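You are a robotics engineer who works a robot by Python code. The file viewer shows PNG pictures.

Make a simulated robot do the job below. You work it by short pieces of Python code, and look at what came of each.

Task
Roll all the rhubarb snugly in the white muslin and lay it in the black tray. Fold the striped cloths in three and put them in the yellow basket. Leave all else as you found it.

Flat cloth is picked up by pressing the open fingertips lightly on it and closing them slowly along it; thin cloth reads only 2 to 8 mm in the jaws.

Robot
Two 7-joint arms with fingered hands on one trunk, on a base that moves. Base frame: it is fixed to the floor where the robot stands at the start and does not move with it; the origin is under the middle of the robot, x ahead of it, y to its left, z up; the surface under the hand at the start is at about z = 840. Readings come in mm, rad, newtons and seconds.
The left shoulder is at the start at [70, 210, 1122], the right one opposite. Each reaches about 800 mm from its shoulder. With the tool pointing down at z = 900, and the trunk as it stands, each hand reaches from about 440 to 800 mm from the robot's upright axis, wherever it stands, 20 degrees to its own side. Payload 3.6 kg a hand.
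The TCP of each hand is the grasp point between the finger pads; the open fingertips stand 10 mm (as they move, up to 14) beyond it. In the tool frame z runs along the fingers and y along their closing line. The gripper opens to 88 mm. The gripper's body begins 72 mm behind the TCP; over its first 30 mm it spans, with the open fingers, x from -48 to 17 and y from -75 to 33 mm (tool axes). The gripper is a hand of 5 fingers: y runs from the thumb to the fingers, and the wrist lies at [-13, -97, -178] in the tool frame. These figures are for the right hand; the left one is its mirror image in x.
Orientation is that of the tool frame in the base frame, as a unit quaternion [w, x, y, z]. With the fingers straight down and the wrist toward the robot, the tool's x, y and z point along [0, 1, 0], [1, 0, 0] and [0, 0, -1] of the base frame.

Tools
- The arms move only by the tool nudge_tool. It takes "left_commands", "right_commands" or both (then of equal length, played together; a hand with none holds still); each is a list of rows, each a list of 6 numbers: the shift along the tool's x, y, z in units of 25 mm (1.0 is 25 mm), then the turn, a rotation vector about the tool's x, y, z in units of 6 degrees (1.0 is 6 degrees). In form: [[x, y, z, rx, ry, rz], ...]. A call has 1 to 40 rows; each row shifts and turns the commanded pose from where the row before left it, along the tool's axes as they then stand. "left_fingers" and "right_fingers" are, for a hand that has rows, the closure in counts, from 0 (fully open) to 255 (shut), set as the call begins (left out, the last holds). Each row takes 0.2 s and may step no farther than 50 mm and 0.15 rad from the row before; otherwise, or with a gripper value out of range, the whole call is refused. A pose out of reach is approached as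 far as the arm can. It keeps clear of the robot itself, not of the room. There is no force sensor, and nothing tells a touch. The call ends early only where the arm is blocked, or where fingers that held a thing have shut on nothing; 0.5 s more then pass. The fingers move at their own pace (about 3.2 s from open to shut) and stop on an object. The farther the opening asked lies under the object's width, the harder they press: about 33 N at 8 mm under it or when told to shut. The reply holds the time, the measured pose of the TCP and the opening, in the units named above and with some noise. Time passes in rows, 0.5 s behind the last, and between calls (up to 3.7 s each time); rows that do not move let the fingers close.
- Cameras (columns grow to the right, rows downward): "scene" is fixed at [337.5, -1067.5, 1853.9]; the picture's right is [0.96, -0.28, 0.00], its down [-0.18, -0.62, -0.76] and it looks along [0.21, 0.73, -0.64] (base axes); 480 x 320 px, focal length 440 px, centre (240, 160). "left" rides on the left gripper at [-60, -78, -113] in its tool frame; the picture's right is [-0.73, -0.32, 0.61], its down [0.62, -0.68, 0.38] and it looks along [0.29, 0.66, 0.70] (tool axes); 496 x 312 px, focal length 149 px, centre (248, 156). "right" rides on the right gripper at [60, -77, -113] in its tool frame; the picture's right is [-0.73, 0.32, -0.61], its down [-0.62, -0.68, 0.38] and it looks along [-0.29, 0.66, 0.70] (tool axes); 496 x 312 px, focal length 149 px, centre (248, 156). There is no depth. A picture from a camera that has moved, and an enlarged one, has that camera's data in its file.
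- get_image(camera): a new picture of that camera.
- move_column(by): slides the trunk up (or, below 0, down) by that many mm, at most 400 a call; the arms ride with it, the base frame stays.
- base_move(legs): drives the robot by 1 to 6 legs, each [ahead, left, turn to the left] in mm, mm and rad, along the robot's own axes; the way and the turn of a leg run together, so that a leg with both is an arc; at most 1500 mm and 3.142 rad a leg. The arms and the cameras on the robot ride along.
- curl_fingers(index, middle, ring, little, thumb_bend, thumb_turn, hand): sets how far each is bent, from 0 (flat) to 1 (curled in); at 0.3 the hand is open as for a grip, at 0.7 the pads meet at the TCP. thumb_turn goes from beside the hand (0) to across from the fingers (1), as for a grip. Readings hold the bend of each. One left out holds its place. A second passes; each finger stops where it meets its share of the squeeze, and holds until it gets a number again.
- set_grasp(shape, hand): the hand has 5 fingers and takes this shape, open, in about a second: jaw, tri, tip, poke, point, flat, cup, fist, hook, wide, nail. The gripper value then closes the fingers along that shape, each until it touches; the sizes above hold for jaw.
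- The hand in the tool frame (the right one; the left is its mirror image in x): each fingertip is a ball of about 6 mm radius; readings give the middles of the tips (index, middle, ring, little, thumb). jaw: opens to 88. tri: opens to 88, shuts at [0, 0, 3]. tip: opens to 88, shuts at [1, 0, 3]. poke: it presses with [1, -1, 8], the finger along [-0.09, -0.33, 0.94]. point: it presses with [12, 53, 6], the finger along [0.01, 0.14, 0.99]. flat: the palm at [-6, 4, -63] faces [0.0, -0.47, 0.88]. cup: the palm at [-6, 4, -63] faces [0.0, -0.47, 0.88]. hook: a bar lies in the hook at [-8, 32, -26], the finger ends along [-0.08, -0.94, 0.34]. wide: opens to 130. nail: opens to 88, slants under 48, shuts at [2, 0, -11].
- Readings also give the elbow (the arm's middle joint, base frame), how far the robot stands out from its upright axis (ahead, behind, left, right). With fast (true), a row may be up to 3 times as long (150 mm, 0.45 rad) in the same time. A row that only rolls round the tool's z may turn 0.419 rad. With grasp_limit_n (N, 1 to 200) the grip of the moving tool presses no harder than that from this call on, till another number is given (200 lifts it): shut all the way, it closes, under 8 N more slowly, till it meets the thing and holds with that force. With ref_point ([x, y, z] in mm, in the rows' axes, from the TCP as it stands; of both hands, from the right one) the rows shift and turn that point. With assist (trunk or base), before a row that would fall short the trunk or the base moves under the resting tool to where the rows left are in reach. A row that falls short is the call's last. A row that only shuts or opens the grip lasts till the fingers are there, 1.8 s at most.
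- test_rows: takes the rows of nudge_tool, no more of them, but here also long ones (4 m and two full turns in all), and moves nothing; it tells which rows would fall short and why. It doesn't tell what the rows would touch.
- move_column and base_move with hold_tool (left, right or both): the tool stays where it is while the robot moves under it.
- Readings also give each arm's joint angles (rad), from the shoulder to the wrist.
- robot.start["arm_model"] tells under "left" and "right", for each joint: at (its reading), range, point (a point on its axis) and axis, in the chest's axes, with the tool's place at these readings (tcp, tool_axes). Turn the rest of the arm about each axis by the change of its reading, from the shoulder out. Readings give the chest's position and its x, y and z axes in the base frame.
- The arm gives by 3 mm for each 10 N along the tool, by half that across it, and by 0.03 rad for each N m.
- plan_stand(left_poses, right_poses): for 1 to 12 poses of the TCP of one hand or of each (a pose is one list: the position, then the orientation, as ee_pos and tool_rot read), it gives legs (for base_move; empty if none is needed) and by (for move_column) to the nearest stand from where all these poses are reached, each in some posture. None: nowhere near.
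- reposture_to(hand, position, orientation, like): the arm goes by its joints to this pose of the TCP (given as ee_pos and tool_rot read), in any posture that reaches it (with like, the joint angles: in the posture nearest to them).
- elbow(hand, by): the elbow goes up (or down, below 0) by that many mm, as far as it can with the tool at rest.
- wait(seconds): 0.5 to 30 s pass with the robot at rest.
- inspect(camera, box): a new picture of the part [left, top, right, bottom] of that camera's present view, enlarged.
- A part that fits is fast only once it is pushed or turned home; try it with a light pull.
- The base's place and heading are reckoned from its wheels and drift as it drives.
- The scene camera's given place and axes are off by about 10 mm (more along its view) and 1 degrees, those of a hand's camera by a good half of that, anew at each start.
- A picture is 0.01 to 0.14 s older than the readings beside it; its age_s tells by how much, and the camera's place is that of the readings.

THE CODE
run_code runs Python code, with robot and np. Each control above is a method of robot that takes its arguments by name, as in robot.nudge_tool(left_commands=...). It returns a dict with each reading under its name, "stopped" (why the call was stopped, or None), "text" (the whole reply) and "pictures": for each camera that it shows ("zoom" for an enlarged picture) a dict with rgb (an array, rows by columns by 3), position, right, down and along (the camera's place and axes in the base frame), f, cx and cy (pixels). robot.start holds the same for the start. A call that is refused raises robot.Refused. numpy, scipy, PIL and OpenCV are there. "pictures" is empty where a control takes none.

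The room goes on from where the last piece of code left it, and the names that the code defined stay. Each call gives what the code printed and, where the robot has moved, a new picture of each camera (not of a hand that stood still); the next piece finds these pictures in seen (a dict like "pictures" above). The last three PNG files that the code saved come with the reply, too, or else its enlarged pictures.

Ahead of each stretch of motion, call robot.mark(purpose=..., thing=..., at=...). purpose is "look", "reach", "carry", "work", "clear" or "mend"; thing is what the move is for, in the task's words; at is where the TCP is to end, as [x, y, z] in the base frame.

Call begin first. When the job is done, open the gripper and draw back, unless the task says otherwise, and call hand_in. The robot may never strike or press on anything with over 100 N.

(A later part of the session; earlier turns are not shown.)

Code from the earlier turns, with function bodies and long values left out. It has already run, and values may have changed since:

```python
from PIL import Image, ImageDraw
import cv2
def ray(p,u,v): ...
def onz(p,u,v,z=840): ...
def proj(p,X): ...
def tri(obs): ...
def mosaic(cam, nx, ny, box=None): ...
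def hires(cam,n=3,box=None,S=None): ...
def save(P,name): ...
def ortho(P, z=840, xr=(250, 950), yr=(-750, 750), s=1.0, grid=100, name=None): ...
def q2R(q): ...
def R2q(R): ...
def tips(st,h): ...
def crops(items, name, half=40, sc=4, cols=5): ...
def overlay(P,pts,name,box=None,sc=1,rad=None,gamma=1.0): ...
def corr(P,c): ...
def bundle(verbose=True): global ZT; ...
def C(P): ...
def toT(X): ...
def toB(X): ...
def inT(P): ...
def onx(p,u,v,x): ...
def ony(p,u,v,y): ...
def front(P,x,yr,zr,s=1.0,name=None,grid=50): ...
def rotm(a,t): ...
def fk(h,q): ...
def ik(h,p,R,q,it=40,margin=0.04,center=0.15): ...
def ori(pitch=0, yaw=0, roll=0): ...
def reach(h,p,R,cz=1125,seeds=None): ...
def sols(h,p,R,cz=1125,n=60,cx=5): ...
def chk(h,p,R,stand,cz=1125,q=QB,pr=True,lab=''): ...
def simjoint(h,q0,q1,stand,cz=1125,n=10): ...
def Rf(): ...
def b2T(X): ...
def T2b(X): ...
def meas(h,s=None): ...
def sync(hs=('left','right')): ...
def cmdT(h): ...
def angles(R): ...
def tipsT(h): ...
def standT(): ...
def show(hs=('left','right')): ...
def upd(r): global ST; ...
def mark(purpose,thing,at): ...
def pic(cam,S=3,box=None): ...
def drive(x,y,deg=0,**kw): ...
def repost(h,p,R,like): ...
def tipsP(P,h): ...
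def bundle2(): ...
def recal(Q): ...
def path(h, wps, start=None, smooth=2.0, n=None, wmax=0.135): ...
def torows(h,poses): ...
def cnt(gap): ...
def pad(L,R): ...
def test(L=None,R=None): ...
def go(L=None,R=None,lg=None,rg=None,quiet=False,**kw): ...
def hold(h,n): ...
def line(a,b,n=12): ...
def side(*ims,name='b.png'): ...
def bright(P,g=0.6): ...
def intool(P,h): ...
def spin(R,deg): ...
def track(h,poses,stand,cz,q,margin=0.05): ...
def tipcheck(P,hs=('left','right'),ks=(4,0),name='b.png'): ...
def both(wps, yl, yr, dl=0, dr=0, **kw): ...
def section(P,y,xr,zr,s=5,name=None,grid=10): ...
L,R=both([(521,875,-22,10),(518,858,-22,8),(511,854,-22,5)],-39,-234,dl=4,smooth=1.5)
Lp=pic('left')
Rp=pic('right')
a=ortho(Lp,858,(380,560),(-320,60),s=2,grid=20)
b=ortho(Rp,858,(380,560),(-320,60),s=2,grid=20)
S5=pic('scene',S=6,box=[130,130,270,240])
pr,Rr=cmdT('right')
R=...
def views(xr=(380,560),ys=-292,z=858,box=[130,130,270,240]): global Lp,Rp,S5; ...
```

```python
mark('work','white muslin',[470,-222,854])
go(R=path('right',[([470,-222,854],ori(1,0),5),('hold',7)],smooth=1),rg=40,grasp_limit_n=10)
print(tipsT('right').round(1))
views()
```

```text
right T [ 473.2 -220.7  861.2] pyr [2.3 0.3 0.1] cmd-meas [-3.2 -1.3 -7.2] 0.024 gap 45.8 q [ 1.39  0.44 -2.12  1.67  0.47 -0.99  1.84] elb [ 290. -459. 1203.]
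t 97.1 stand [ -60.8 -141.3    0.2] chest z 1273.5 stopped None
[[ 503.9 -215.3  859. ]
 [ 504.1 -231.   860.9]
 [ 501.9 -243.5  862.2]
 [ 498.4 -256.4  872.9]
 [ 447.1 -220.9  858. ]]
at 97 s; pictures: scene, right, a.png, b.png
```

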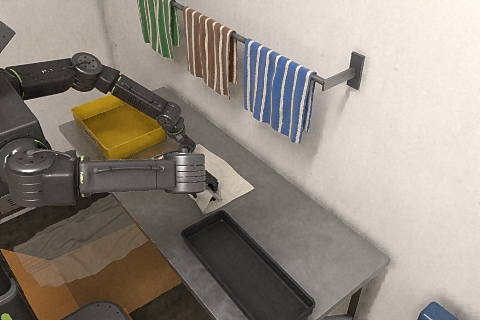

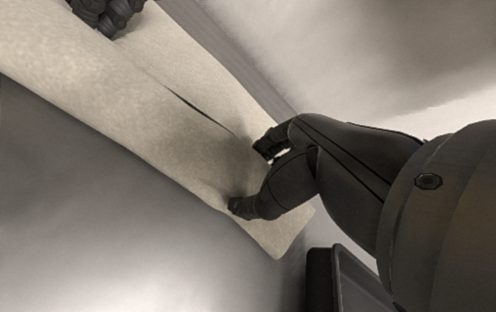

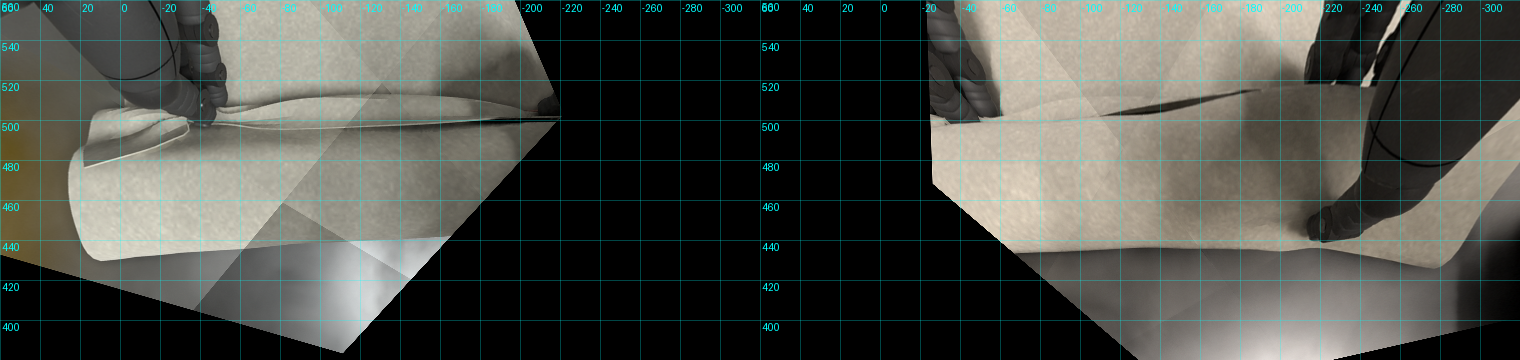

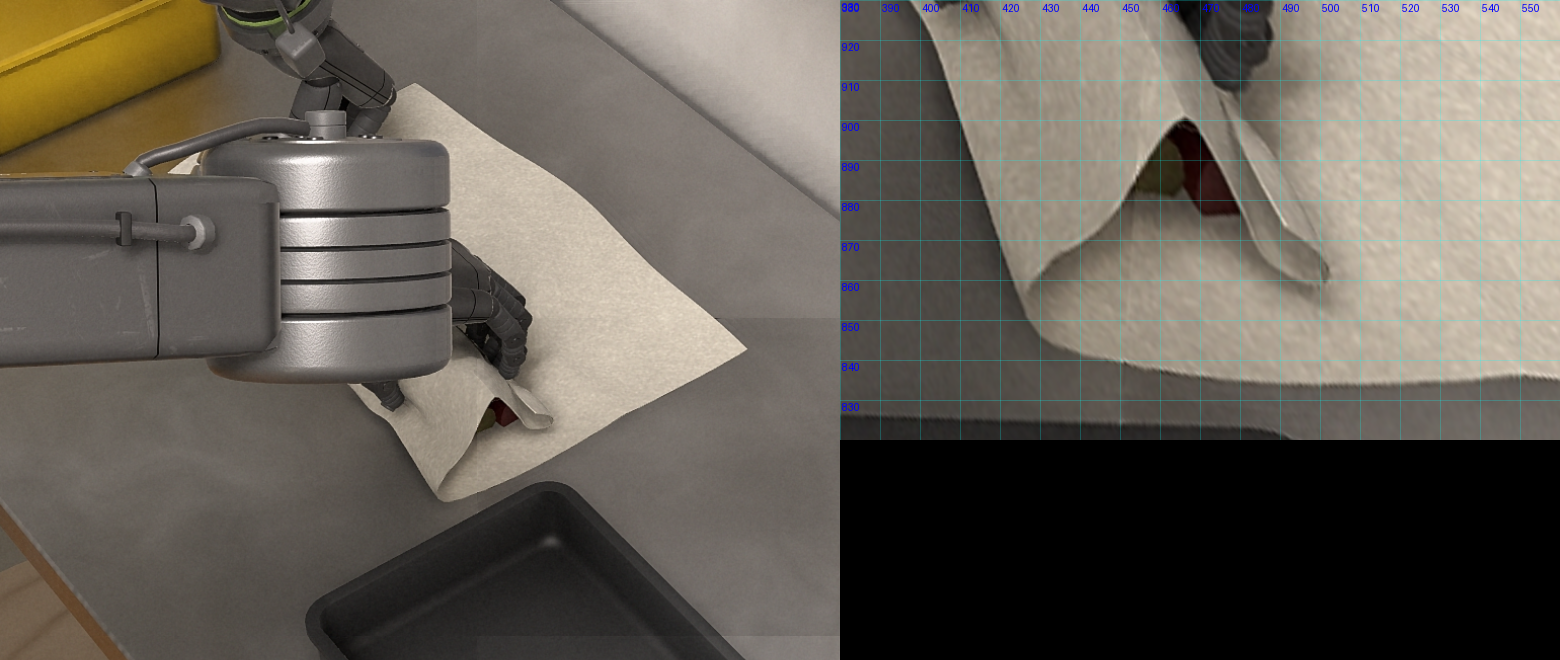

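```python
pl,Rl=cmdT('left'); pr,Rr=cmdT('right')
mark('reach','white muslin',[470,-222,851])
L=path('left',[(pl+[3,0,7],ori(-14,0),4)],smooth=1)
R=path('right',[(pr+[0,0,2],ori(2,0),4)],smooth=1,n=len(L))
go(L,R,lg=15,rg=62,quiet=True)
pl,Rl=cmdT('left')
L=path('left',[(pl+[6,0,22],ori(-12,0),11),([500,-41,897],ori(-6,0),10),([470,-42,895],ori(2,0),9),([469,-42,851],ori(2,0),11)],smooth=1.5)
R=path('right',[('hold',len(L)-4),([470,-222,851],ori(2,0),2)],smooth=1.5,n=len(L))
go(L,R,lg=80,rg=80)
print(tipsT('left').round(1),tipsT('right').round(1))
views()
```

```text
left T [468.8 -42.2 851.4] pyr [ 2. -0. -0.] cmd-meas [ 0.2  0.2 -0.4] 0.001 gap 79.1 q [ 1.38  0.48 -2.14  1.68  0.43 -0.96  1.85] elb [ 283.  189. 1201.]
right T [ 470.  -221.4  851.4] pyr [2.2 0.3 0.1] cmd-meas [-0.  -0.6 -0.4] 0.006 gap 78.4 q [ 1.36  0.44 -2.12  1.66  0.44 -0.99  1.85] elb [ 288. -459. 1197.]
t 101.8 stand [ -60.8 -141.3    0.2] chest z 1274.6 stopped None
[[510.4 -47.5 848. ]
 [512.6 -33.7 849. ]
 [511.2 -19.5 853.3]
 [510.5  -5.9 865.3]
 [428.6 -42.1 845.9]] [[ 514.9 -216.2  850.7]
 [ 516.4 -231.   850.3]
 [ 516.8 -245.4  852. ]
 [ 515.2 -257.1  868.7]
 [ 423.7 -221.8  847.9]]
at 103 s; pictures: scene, right, left, a.png, b.png
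```

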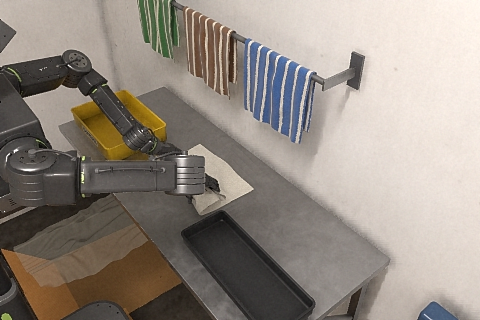

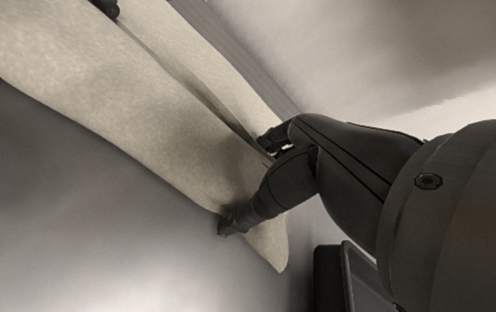

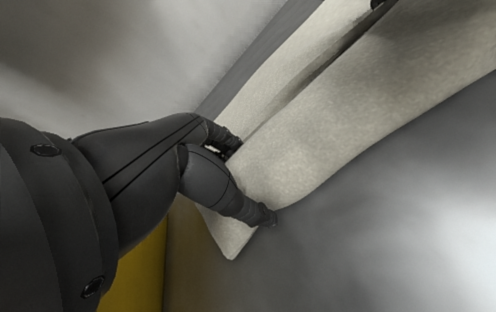

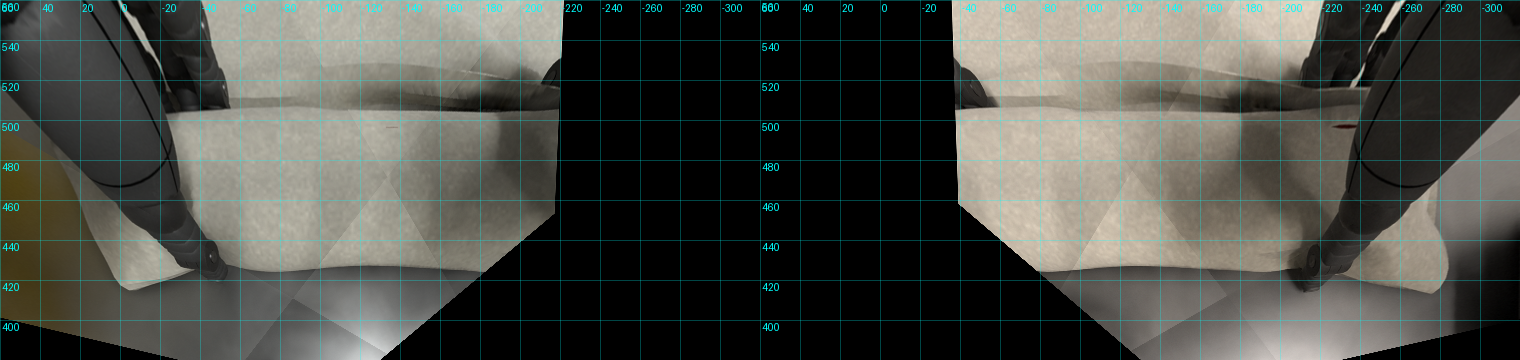

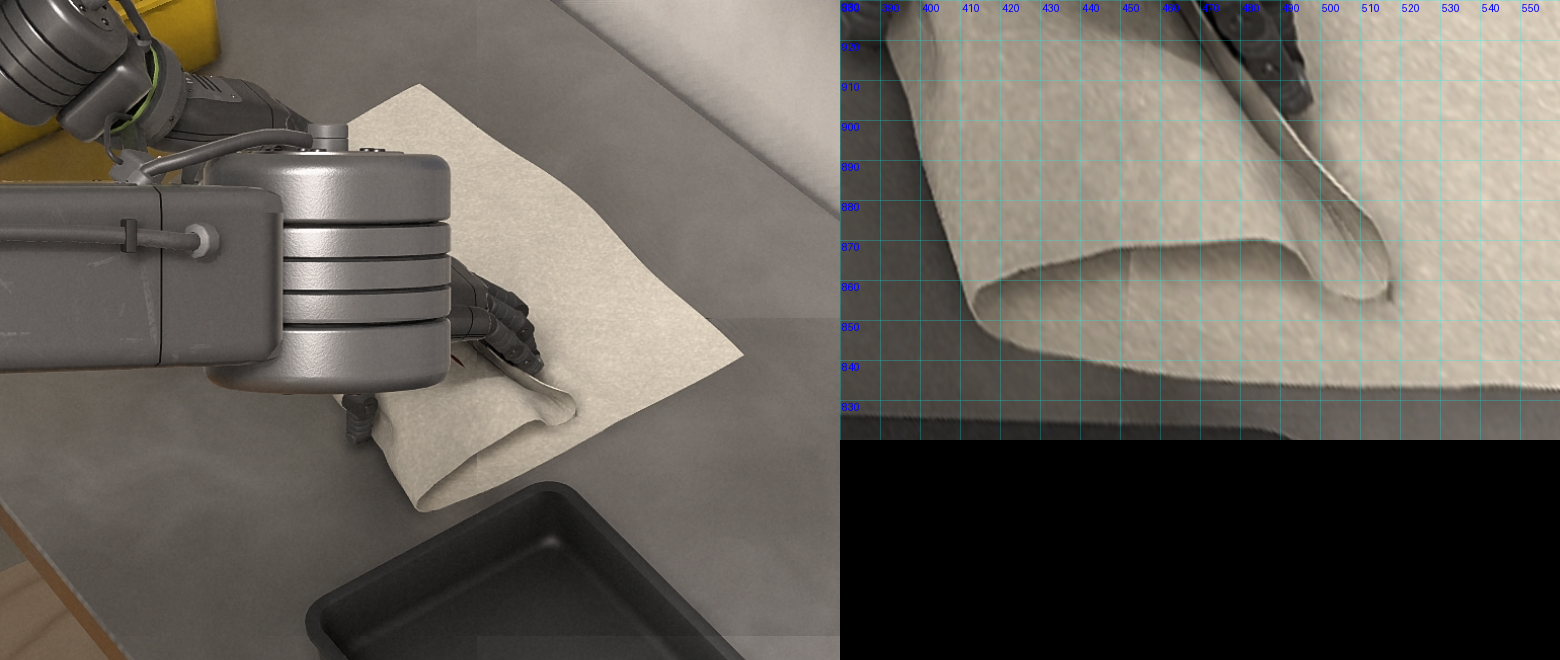

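```python
mark('work','white muslin',[470,-222,850])
L=path('left',[([469,-42,850.5],ori(1.5,0),3),('hold',7)],smooth=1); R=path('right',[([470,-222,849.5],ori(1.5,0),3),('hold',7)],smooth=1)
go(L,R,lg=46,rg=46,grasp_limit_n=8)
print(tipsT('left').round(1),tipsT('right').round(1))
views()
```

```text
left T [468.6 -42.4 851.2] pyr [ 1.7 -0.1  0. ] cmd-meas [ 0.4  0.4 -0.7] 0.003 gap 64.9 q [ 1.38  0.48 -2.14  1.67  0.44 -0.96  1.84] elb [ 283.  189. 1202.]
right T [ 470.6 -221.6  850.2] pyr [1.8 0.3 0.2] cmd-meas [-0.6 -0.4 -0.7] 0.008 gap 57.0 q [ 1.36  0.44 -2.12  1.65  0.45 -0.98  1.84] elb [ 288. -459. 1196.]
t 105.0 stand [ -60.8 -141.3    0.2] chest z 1274.6 stopped None
[[505.8 -46.9 848.5]
 [505.3 -33.3 848.6]
 [504.3 -19.6 851.3]
 [502.9  -5.7 863.3]
 [434.  -43.  847.1]] [[ 506.4 -216.5  848.1]
 [ 506.5 -230.4  848.6]
 [ 506.7 -244.3  850.6]
 [ 501.2 -255.4  860.9]
 [ 433.8 -221.5  847.3]]
at 105 s; pictures: scene, right, left, a.png, b.png
```

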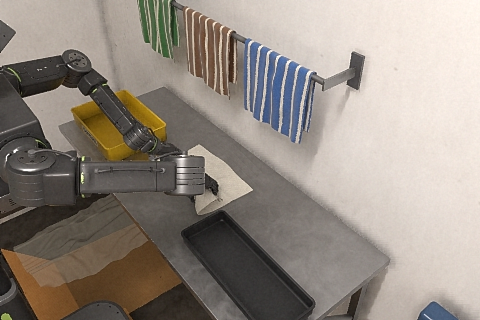

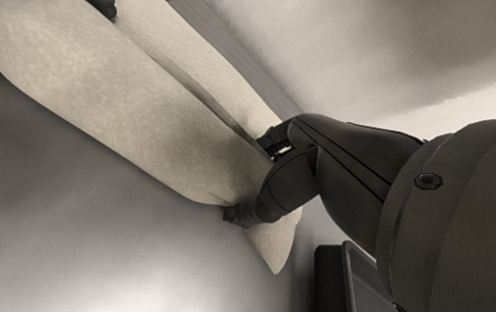

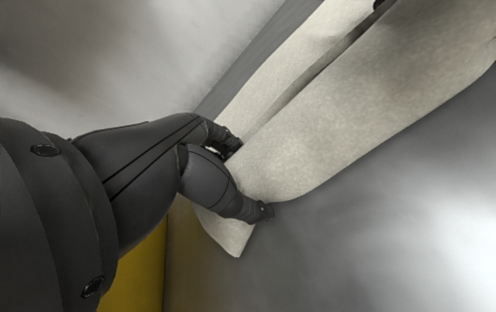

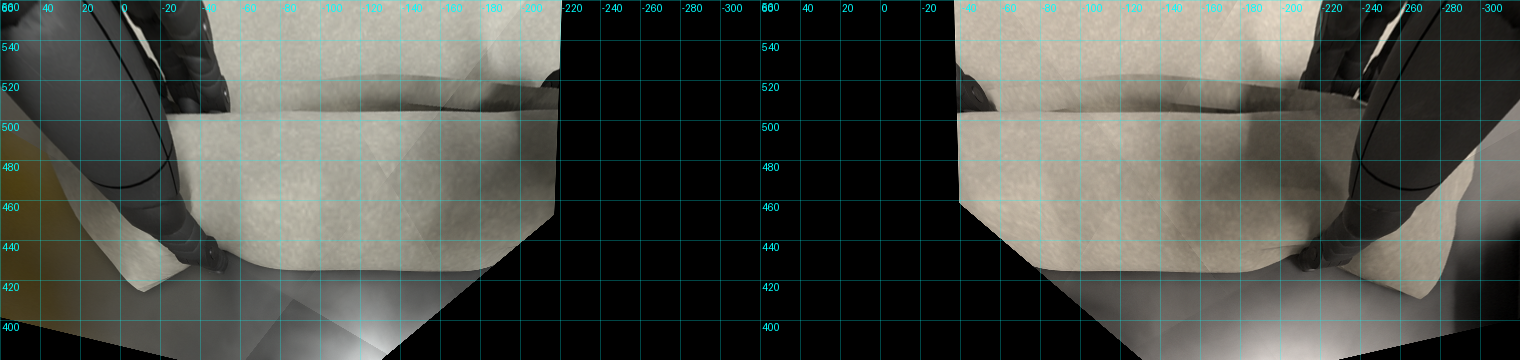

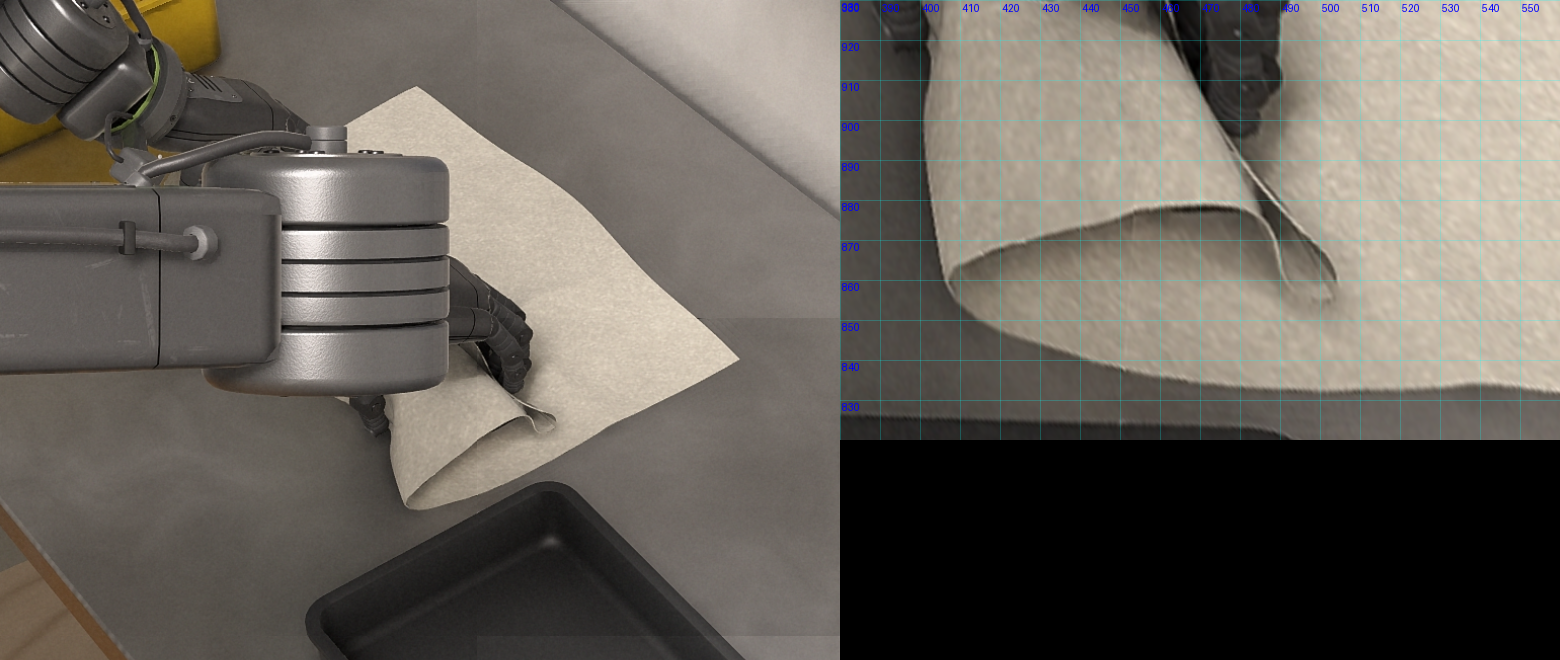

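```python
def about(F,off,p):
    # TCP (x,z) when the tool point off=(y,z) stands at F=(x,z) and the pitch is p
    a=np.radians(p); return F[0]-(off[0]*np.cos(a)+off[1]*np.sin(a)), F[1]-(off[0]*np.sin(a)-off[1]*np.cos(a))
w=[]
for p,fx in [(-8,503),(-18,499),(-30,494)]:
    x,z=about((fx,849),(36,3),p); w.append((x,z,p,8))
L,R=both(w,-42,-222,smooth=1.5,wmax=0.09)
test(L,R)
mark('work','white muslin',[w[-1][0],-222,w[-1][1]])
go(L,R)
print(tipsT('left').round(1),tipsT('right').round(1))
views()
```

```text
TEST 8 rows: every row is in reach
left fingertips at the last pose, as now bent (base frame): [[476.0, 135.0, 848.0], [472.0, 148.0, 849.0], [467.0, 162.0, 852.0], [467.0, 175.0, 862.0], [417.0, 117.0, 885.0]]
right fingertips at the last pose, as now bent (base frame): [[537.0, -23.0, 850.0], [543.0, -36.0, 849.0], [549.0, -49.0, 851.0], [554.0, -59.0, 863.0], [482.0, -50.0, 886.0]]
left T [464.3 -43.  869.6] pyr [-29.9   0.   -0.3] cmd-meas [ 0.1  1.  -0. ] 0.005 gap 32.4 q [ 1.47  0.37 -2.09  1.32  1.49 -0.93  1.04] elb [ 300.  156. 1226.]
right T [ 464.8 -221.5  869.7] pyr [-29.9   0.3  -0. ] cmd-meas [-0.4 -0.5 -0.1] 0.006 gap 34.0 q [ 1.44  0.34 -2.04  1.3   1.45 -0.97  1.05] elb [ 303. -429. 1218.]
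t 107.3 stand [ -60.8 -141.3    0.2] chest z 1273.6 stopped None
[[481.9 -47.5 856.5]
 [480.8 -34.3 856.8]
 [479.7 -18.7 860. ]
 [486.7  -7.1 869.2]
 [444.2 -42.9 878.6]] [[ 481.8 -215.9  856. ]
 [ 483.4 -231.8  855.2]
 [ 493.8 -244.2  851.7]
 [ 487.4 -256.3  868.3]
 [ 445.2 -221.2  878.2]]
at 108 s; pictures: scene, right, left, a.png, b.png
```

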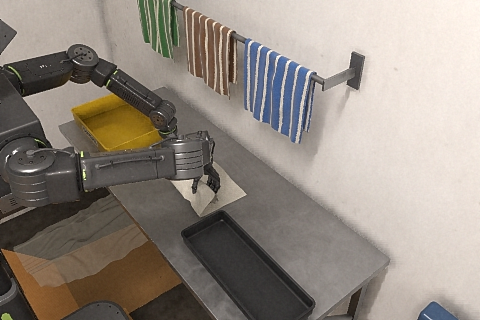

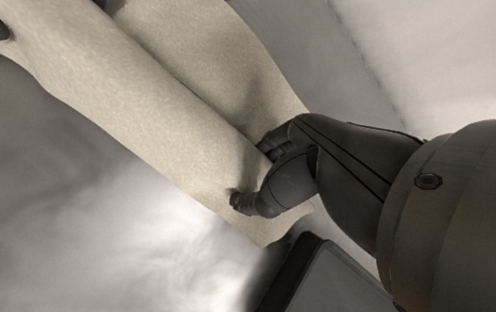

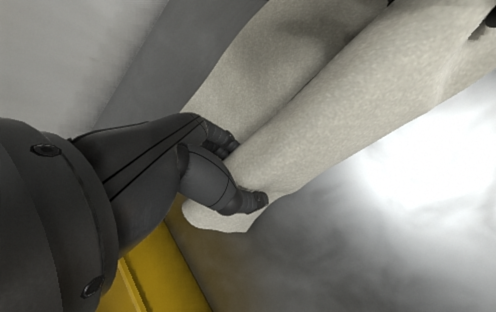

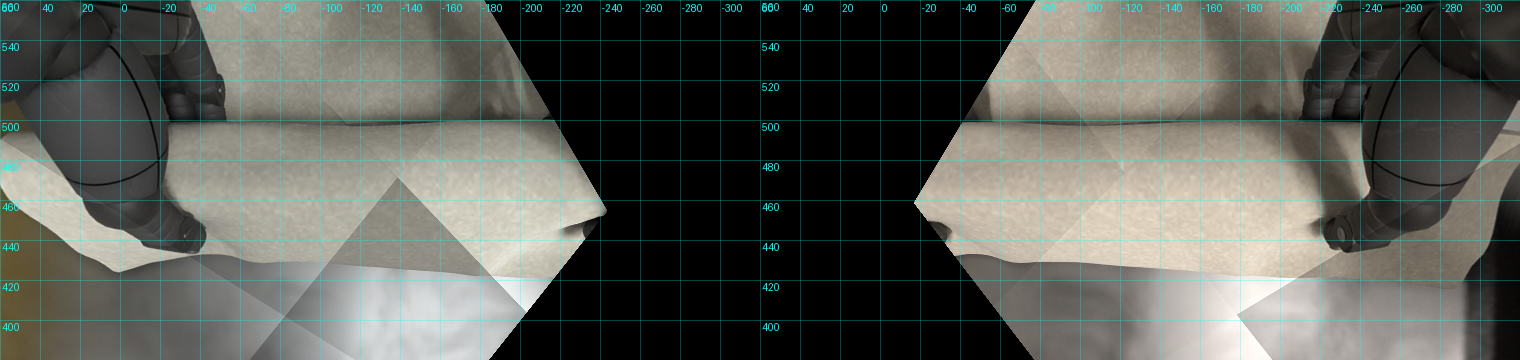

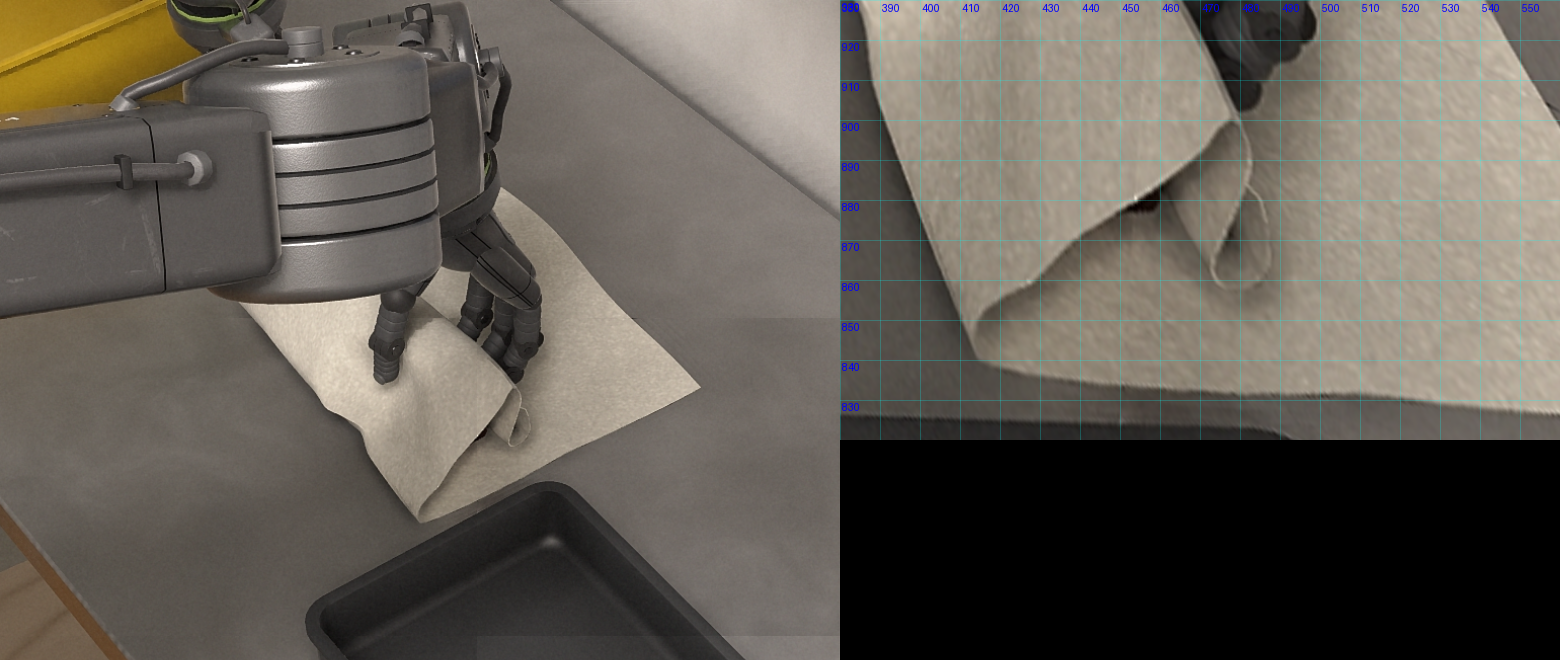

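```python
w=[]
for p,fx,fz in [(-38,474,853),(-50,460,852)]:
    x,z=about((fx,fz),(21,3),p); w.append((x,z,p,7))
print(w)
L,R=both(w,-42,-222,smooth=1.5,wmax=0.09)
test(L,R)
mark('work','white muslin',[w[-1][0],-222,w[-1][1]])
c0=onz(S5,700,387,841); print('corner',c0)
go(L,R)
print(tipsT('left').round(1),tipsT('right').round(1))
views()
```

```text
[(np.float64(459.29875860023583), np.float64(868.292923242659), -38, 7), (np.float64(448.7995935259396), np.float64(870.0152961345582), -50, 7)]
TEST 6 rows: every row is in reach
left fingertips at the last pose, as now bent (base frame): [[444.0, 123.0, 852.0], [439.0, 136.0, 853.0], [434.0, 149.0, 857.0], [437.0, 163.0, 864.0], [416.0, 117.0, 886.0]]
right fingertips at the last pose, as now bent (base frame): [[506.0, -35.0, 852.0], [512.0, -49.0, 851.0], [526.0, -57.0, 843.0], [529.0, -69.0, 861.0], [482.0, -50.0, 886.0]]
corner [ 592.73630261 -305.03268887  841.        ]
left T [449.5 -42.2 869.7] pyr [-49.8   0.    0.3] cmd-meas [-0.7  0.2  0.3] 0.006 gap 29.4 q [ 1.35  0.23 -1.97  0.92  1.82 -1.26  0.65] elb [ 303.  115. 1192.]
right T [ 449.6 -221.1  869.8] pyr [-49.8   0.2   0. ] cmd-meas [-0.8 -0.9  0.2] 0.004 gap 34.5 q [ 1.32  0.2  -1.92  0.89  1.78 -1.28  0.67] elb [ 304. -385. 1186.]
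t 109.8 stand [ -60.8 -141.3    0.2] chest z 1273.6 stopped None
[[461.1 -47.8 851.7]
 [458.9 -33.2 852.8]
 [458.5 -19.2 857.1]
 [468.7  -6.9 864.7]
 [432.7 -42.6 884.9]] [[ 460.9 -215.5  851.1]
 [ 462.1 -231.4  849.9]
 [ 470.3 -244.   845.6]
 [ 470.3 -256.   860.8]
 [ 434.1 -220.9  885.2]]
at 110 s; pictures: scene, right, left, a.png, b.png
```

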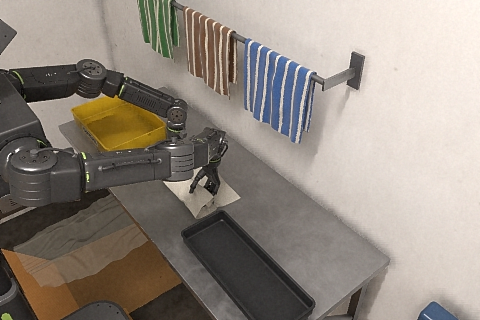

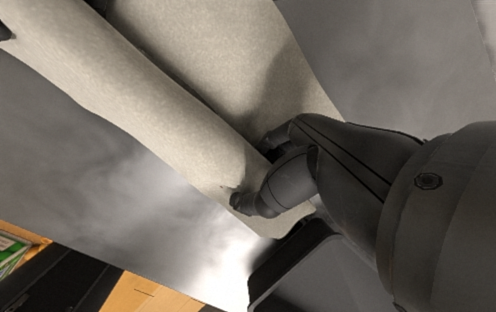

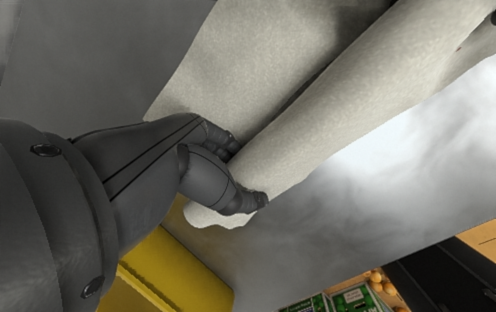

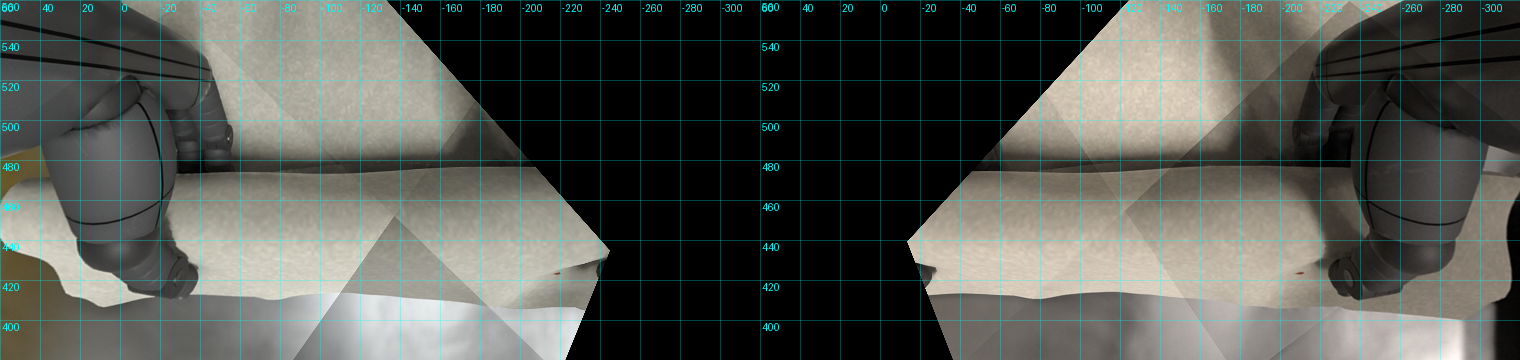

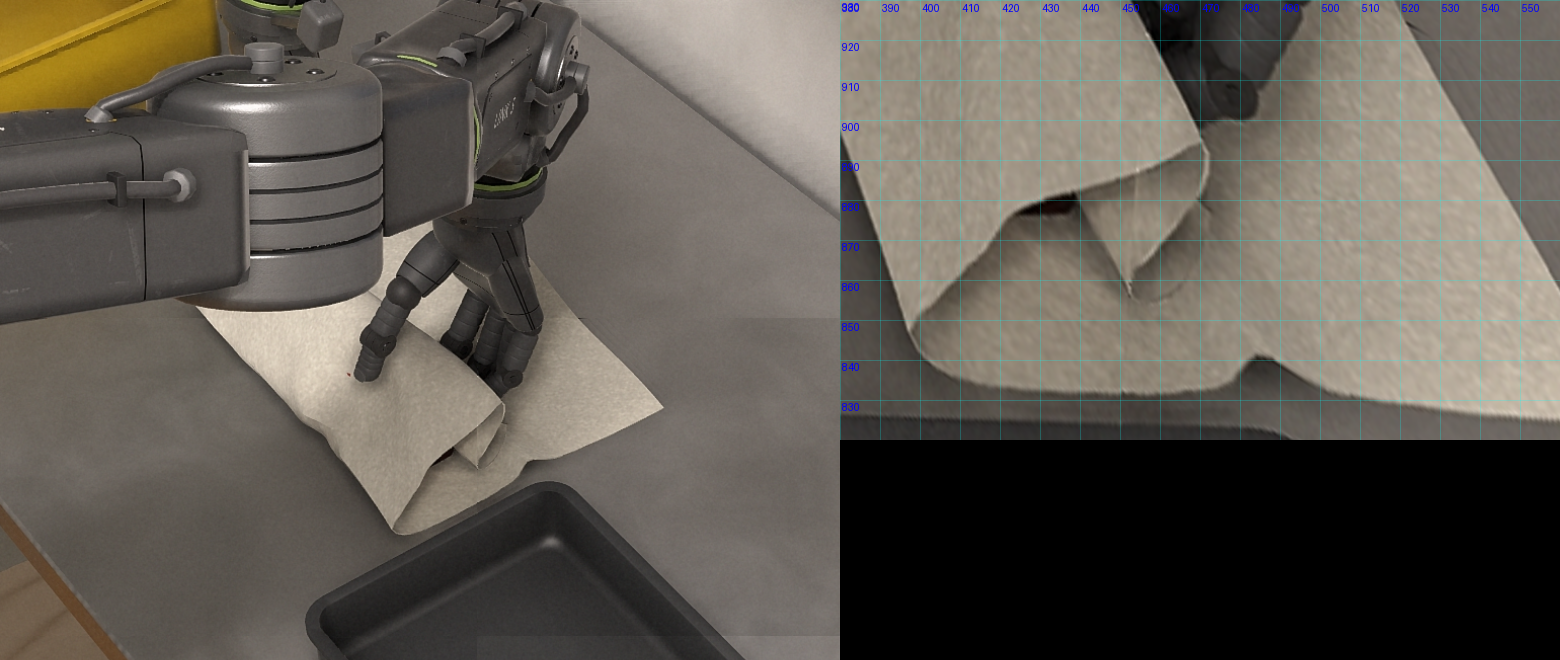

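```python
pl,Rl=cmdT('left')
mark('work','white muslin',[450,-222,876])
L,R=both([(451,875,-48,5)],-42,-222,smooth=0.8); go(L,R,quiet=True)
mark('reach','white muslin',[440,-222,900])
L,R=both([(455,881,-44,7),(460,892,-32,8),(455,903,-10,9),(440,905,8,9)],-42,-222,smooth=1.2,wmax=0.12)
go(L,R,lg=84,rg=84)
print(tipsT('left').round(1),tipsT('right').round(1))
views(xr=(370,620))
```

```text
left T [440.1 -42.  904.9] pyr [ 8.   0.  -0.1] cmd-meas [-0.1  0.   0.1] 0.002 gap 80.3 q [ 1.48  0.56 -2.17  1.96  0.33 -1.16  1.96] elb [ 278.  211. 1228.]
right T [ 440.6 -221.3  904.8] pyr [ 8.1  0.  -0. ] cmd-meas [-0.6 -0.7  0.2] 0.001 gap 80.3 q [ 1.5   0.48 -2.19  1.94  0.36 -1.18  2.  ] elb [ 290. -473. 1232.]
t 113.4 stand [ -60.8 -141.3    0.2] chest z 1273.1 stopped None
[[486.6 -47.5 908.4]
 [487.8 -33.2 908.7]
 [488.7 -19.3 911.1]
 [485.1  -5.4 926.1]
 [392.9 -42.1 896.5]] [[ 488.2 -215.8  908.5]
 [ 489.1 -230.7  908.6]
 [ 487.5 -244.5  911.8]
 [ 483.2 -257.3  924.7]
 [ 392.9 -221.1  896.8]]
at 113 s; pictures: scene, right, left, a.png, b.png
```

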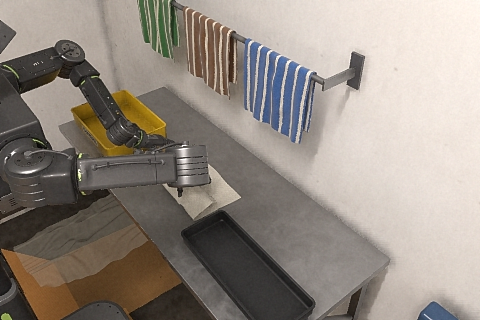

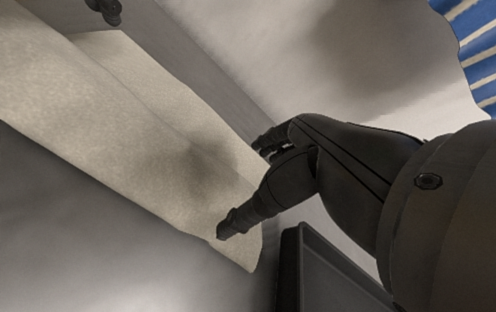

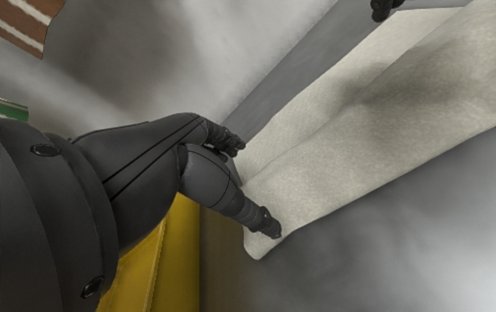

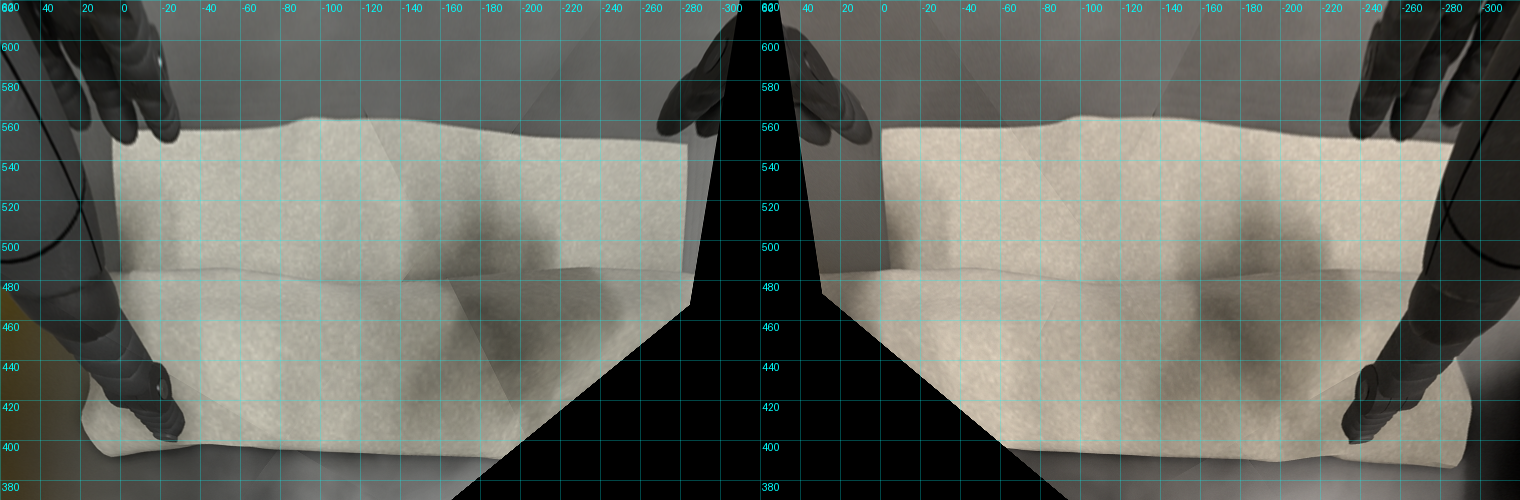

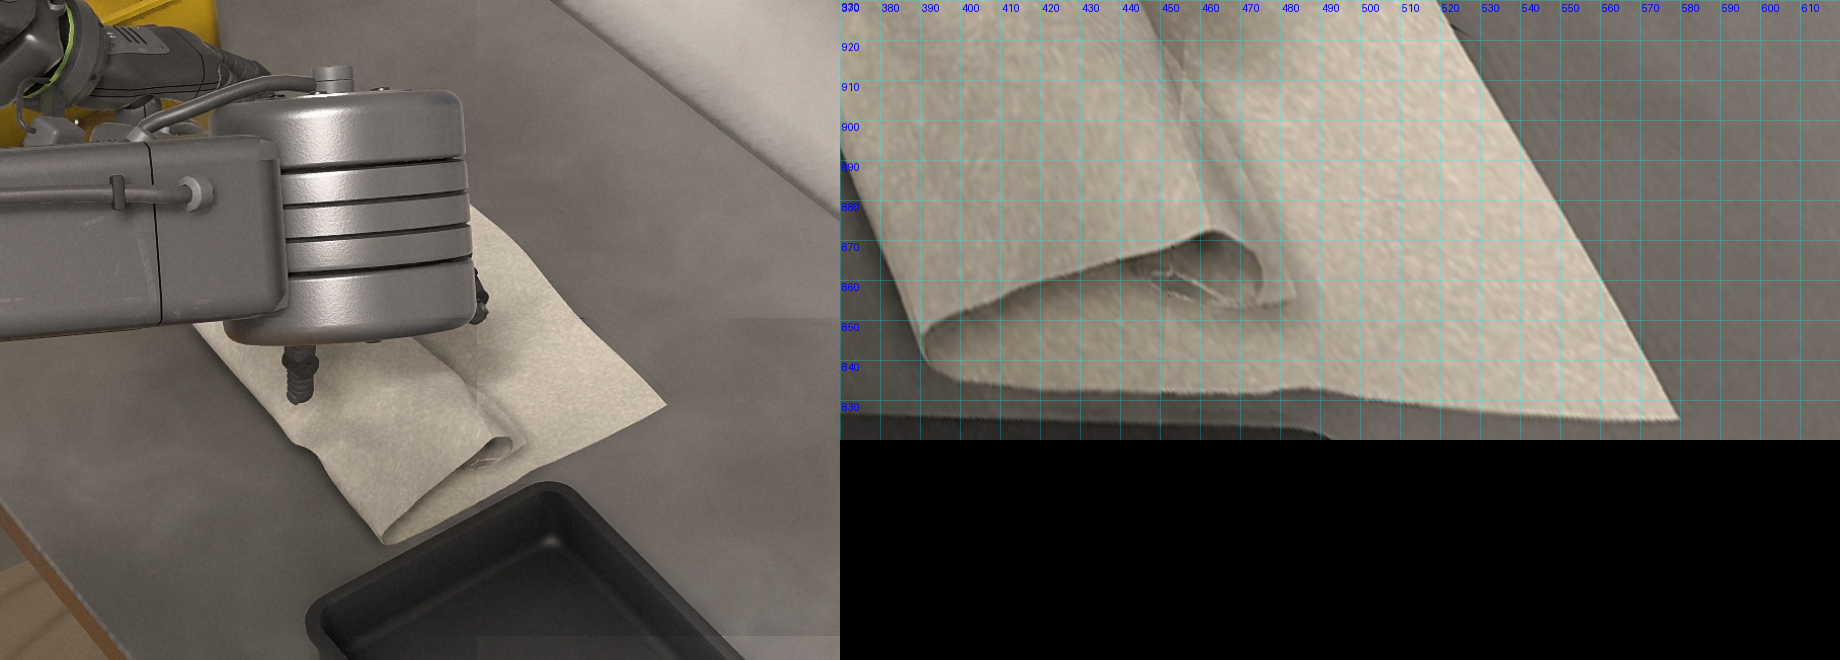

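```python
import matplotlib; matplotlib.use('Agg'); import matplotlib.pyplot as plt
def rect(P,z,xs,ys):
    Y,X=np.meshgrid(ys,xs); pts=np.stack([X,Y,np.full_like(X,z)],-1)
    uv=proj(P,pts).astype(np.float32)-0.5
    g=P.get('g')
    if g is None: g=P['g']=np.log(P['rgb'].astype(np.float32).mean(2)+5)
    return cv2.remap(g,uv[...,0],uv[...,1],cv2.INTER_LINEAR,borderValue=0)
def profile(A,B,xr,yr,zr=(836,905),name='c.png',dxs=(-2,-1,0,1,2)):
    xs=np.arange(xr[0],xr[1],0.5); ys=np.arange(yr[0],yr[1],0.5); zs=np.arange(zr[0],zr[1],0.5)
    best=None
    for dx in dxs:
        M=[]
        for z in zs:
            a,b=rect(A,z,xs,ys),rect(B,z,xs+dx,ys)
            a=cv2.GaussianBlur(a,(0,0),1)-cv2.GaussianBlur(a,(0,0),5); b=cv2.GaussianBlur(b,(0,0),1)-cv2.GaussianBlur(b,(0,0),5)
            a-=a.mean(1,keepdims=True); b-=b.mean(1,keepdims=True); a=np.clip(a,-.03,.03); b=np.clip(b,-.03,.03)
            f=lambda m: cv2.GaussianBlur(m.mean(1)[:,None],(1,0),0,sigmaY=3)[:,0]
            M.append(f(a*b)/np.sqrt(f(a*a)*f(b*b)+1e-12))
        M=np.array(M); best=M if best is None else np.maximum(best,M)
    plt.figure(figsize=(13,5)); plt.imshow(best,origin='lower',extent=[xr[0],xr[1],zr[0],zr[1]],vmin=0); plt.grid(alpha=.3); plt.colorbar(); plt.tight_layout(); plt.savefig(name); plt.close()
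Lq=pic('left',S=5,box=[250,0,496,250]); Rq=pic('right',S=5,box=[0,0,246,250])
profile(Lq,Rq,(370,600),(-175,-90))
side(bright(Lq,1).resize((738,750)),bright(Rq,1).resize((738,750)),name='a.png')
```

```text
Traceback (most recent call last):
  File "code57", line 2, in <module>
    import matplotlib; matplotlib.use('Agg'); import matplotlib.pyplot as plt
    ^^^^^^^^^^^^^^^^^
ModuleNotFoundError: No module named 'matplotlib'
at 113 s; pictures: none, as the robot has not moved
```

```python
def rect(P,z,xs,ys):
    Y,X=np.meshgrid(ys,xs); pts=np.stack([X,Y,np.full_like(X,z)],-1)
    uv=proj(P,pts).astype(np.float32)-0.5
    g=P.get('g')
    if g is None: g=P['g']=np.log(P['rgb'].astype(np.float32).mean(2)+5)
    return cv2.remap(g,uv[...,0],uv[...,1],cv2.INTER_LINEAR,borderValue=0)
def profile(A,B,xr,yr,zr=(836,905),name='c.png',dxs=(-2,-1,0,1,2)):
    xs=np.arange(xr[0],xr[1],0.5); ys=np.arange(yr[0],yr[1],0.5); zs=np.arange(zr[0],zr[1],0.5)
    best=None
    for dx in dxs:
        M=[]
        for z in zs:
            a,b=rect(A,z,xs,ys),rect(B,z,xs+dx,ys)
            a=cv2.GaussianBlur(a,(0,0),1)-cv2.GaussianBlur(a,(0,0),5); b=cv2.GaussianBlur(b,(0,0),1)-cv2.GaussianBlur(b,(0,0),5)
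            a-=a.mean(1,keepdims=True); b-=b.mean(1,keepdims=True); a=np.clip(a,-.03,.03); b=np.clip(b,-.03,.03)
            f=lambda m: cv2.GaussianBlur(m.mean(1)[:,None].astype(np.float32),(1,13),0,sigmaY=3)[:,0]
            M.append(f(a*b)/np.sqrt(f(a*a)*f(b*b)+1e-12))
        M=np.array(M); best=M if best is None else np.maximum(best,M)
    im=cv2.applyColorMap((np.clip(best/best.max(),0,1)[::-1]*255).astype(np.uint8),cv2.COLORMAP_VIRIDIS)[...,::-1]
    I=Image.fromarray(im).resize((im.shape[1]*3,im.shape[0]*3)); D=ImageDraw.Draw(I,'RGBA'); s=6
    for z in range(int(np.ceil(zr[0]/10)*10),int(zr[1])+1,10):
        r=(zr[1]-z)*s; D.line([(0,r),(I.width,r)],fill=(255,255,255,60)); D.text((2,r+1),str(z),fill=(255,255,255,255))
    for x in range(int(np.ceil(xr[0]/10)*10),int(xr[1])+1,10):
        c=(x-xr[0])*s; D.line([(c,0),(c,I.height)],fill=(255,255,255,60)); D.text((c+2,2),str(x),fill=(255,255,255,255))
    I.save(name); print('max corr',best.max())
Lq=pic('left',S=5,box=[250,0,496,250]); Rq=pic('right',S=5,box=[0,0,246,250])
profile(Lq,Rq,(370,600),(-175,-90))
side(bright(Lq,1).resize((738,750)),bright(Rq,1).resize((738,750)),name='a.png')
```

```text
max corr 0.94998014
at 113 s; pictures: c.png, a.png
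```

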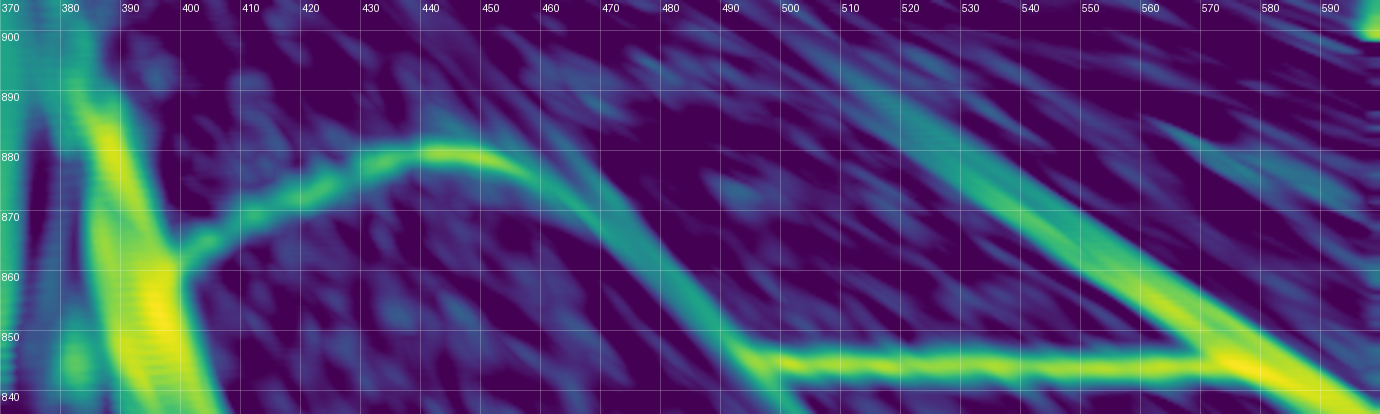

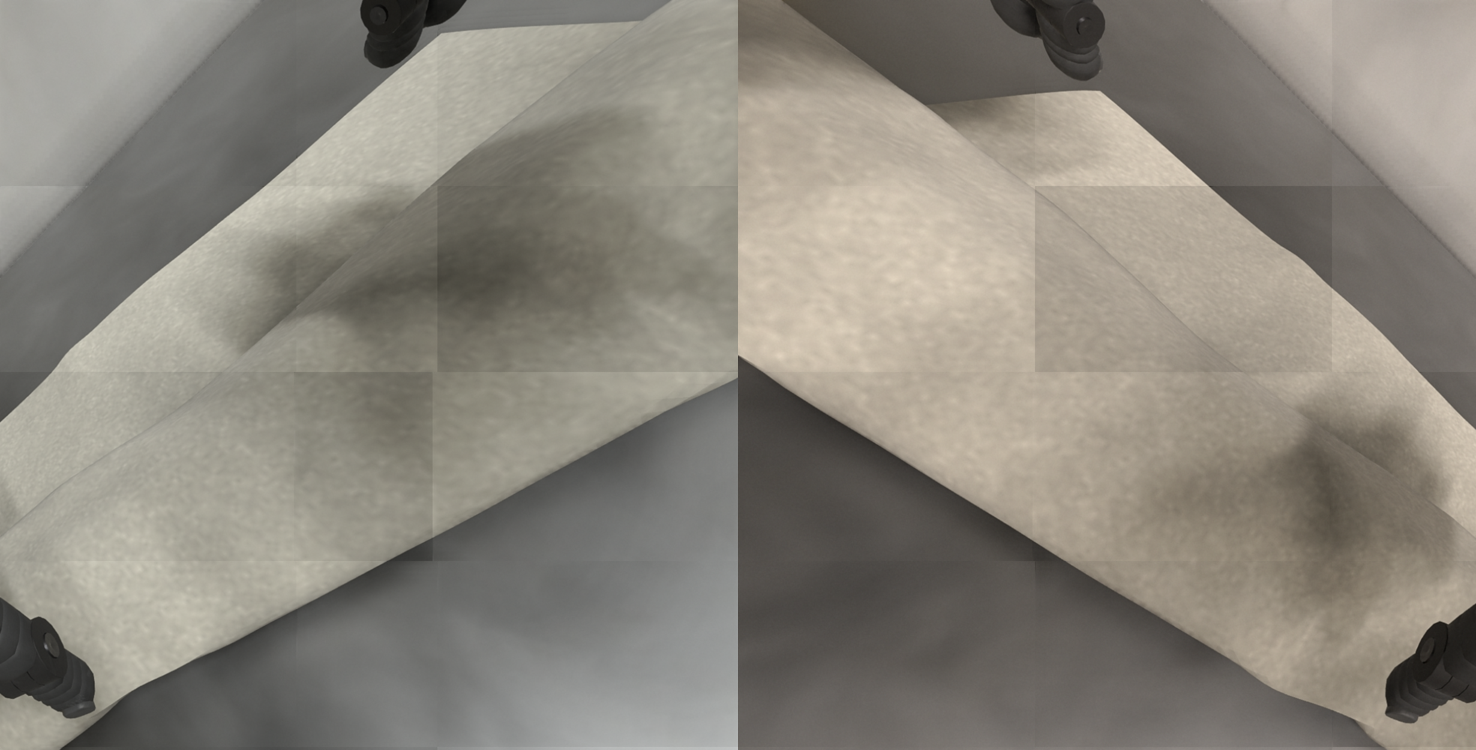

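```python
a=ortho(Lp,843,(480,620),(-320,40),s=2.1,grid=20); b=ortho(Rp,843,(480,620),(-320,40),s=2.1,grid=20)
side(Image.fromarray(a),Image.fromarray(b),name='a.png')
ortho(S5,841.5,(480,620),(-330,40),s=3,grid=20,name='b.png')
```

```text
at 113 s; pictures: a.png, b.png
```

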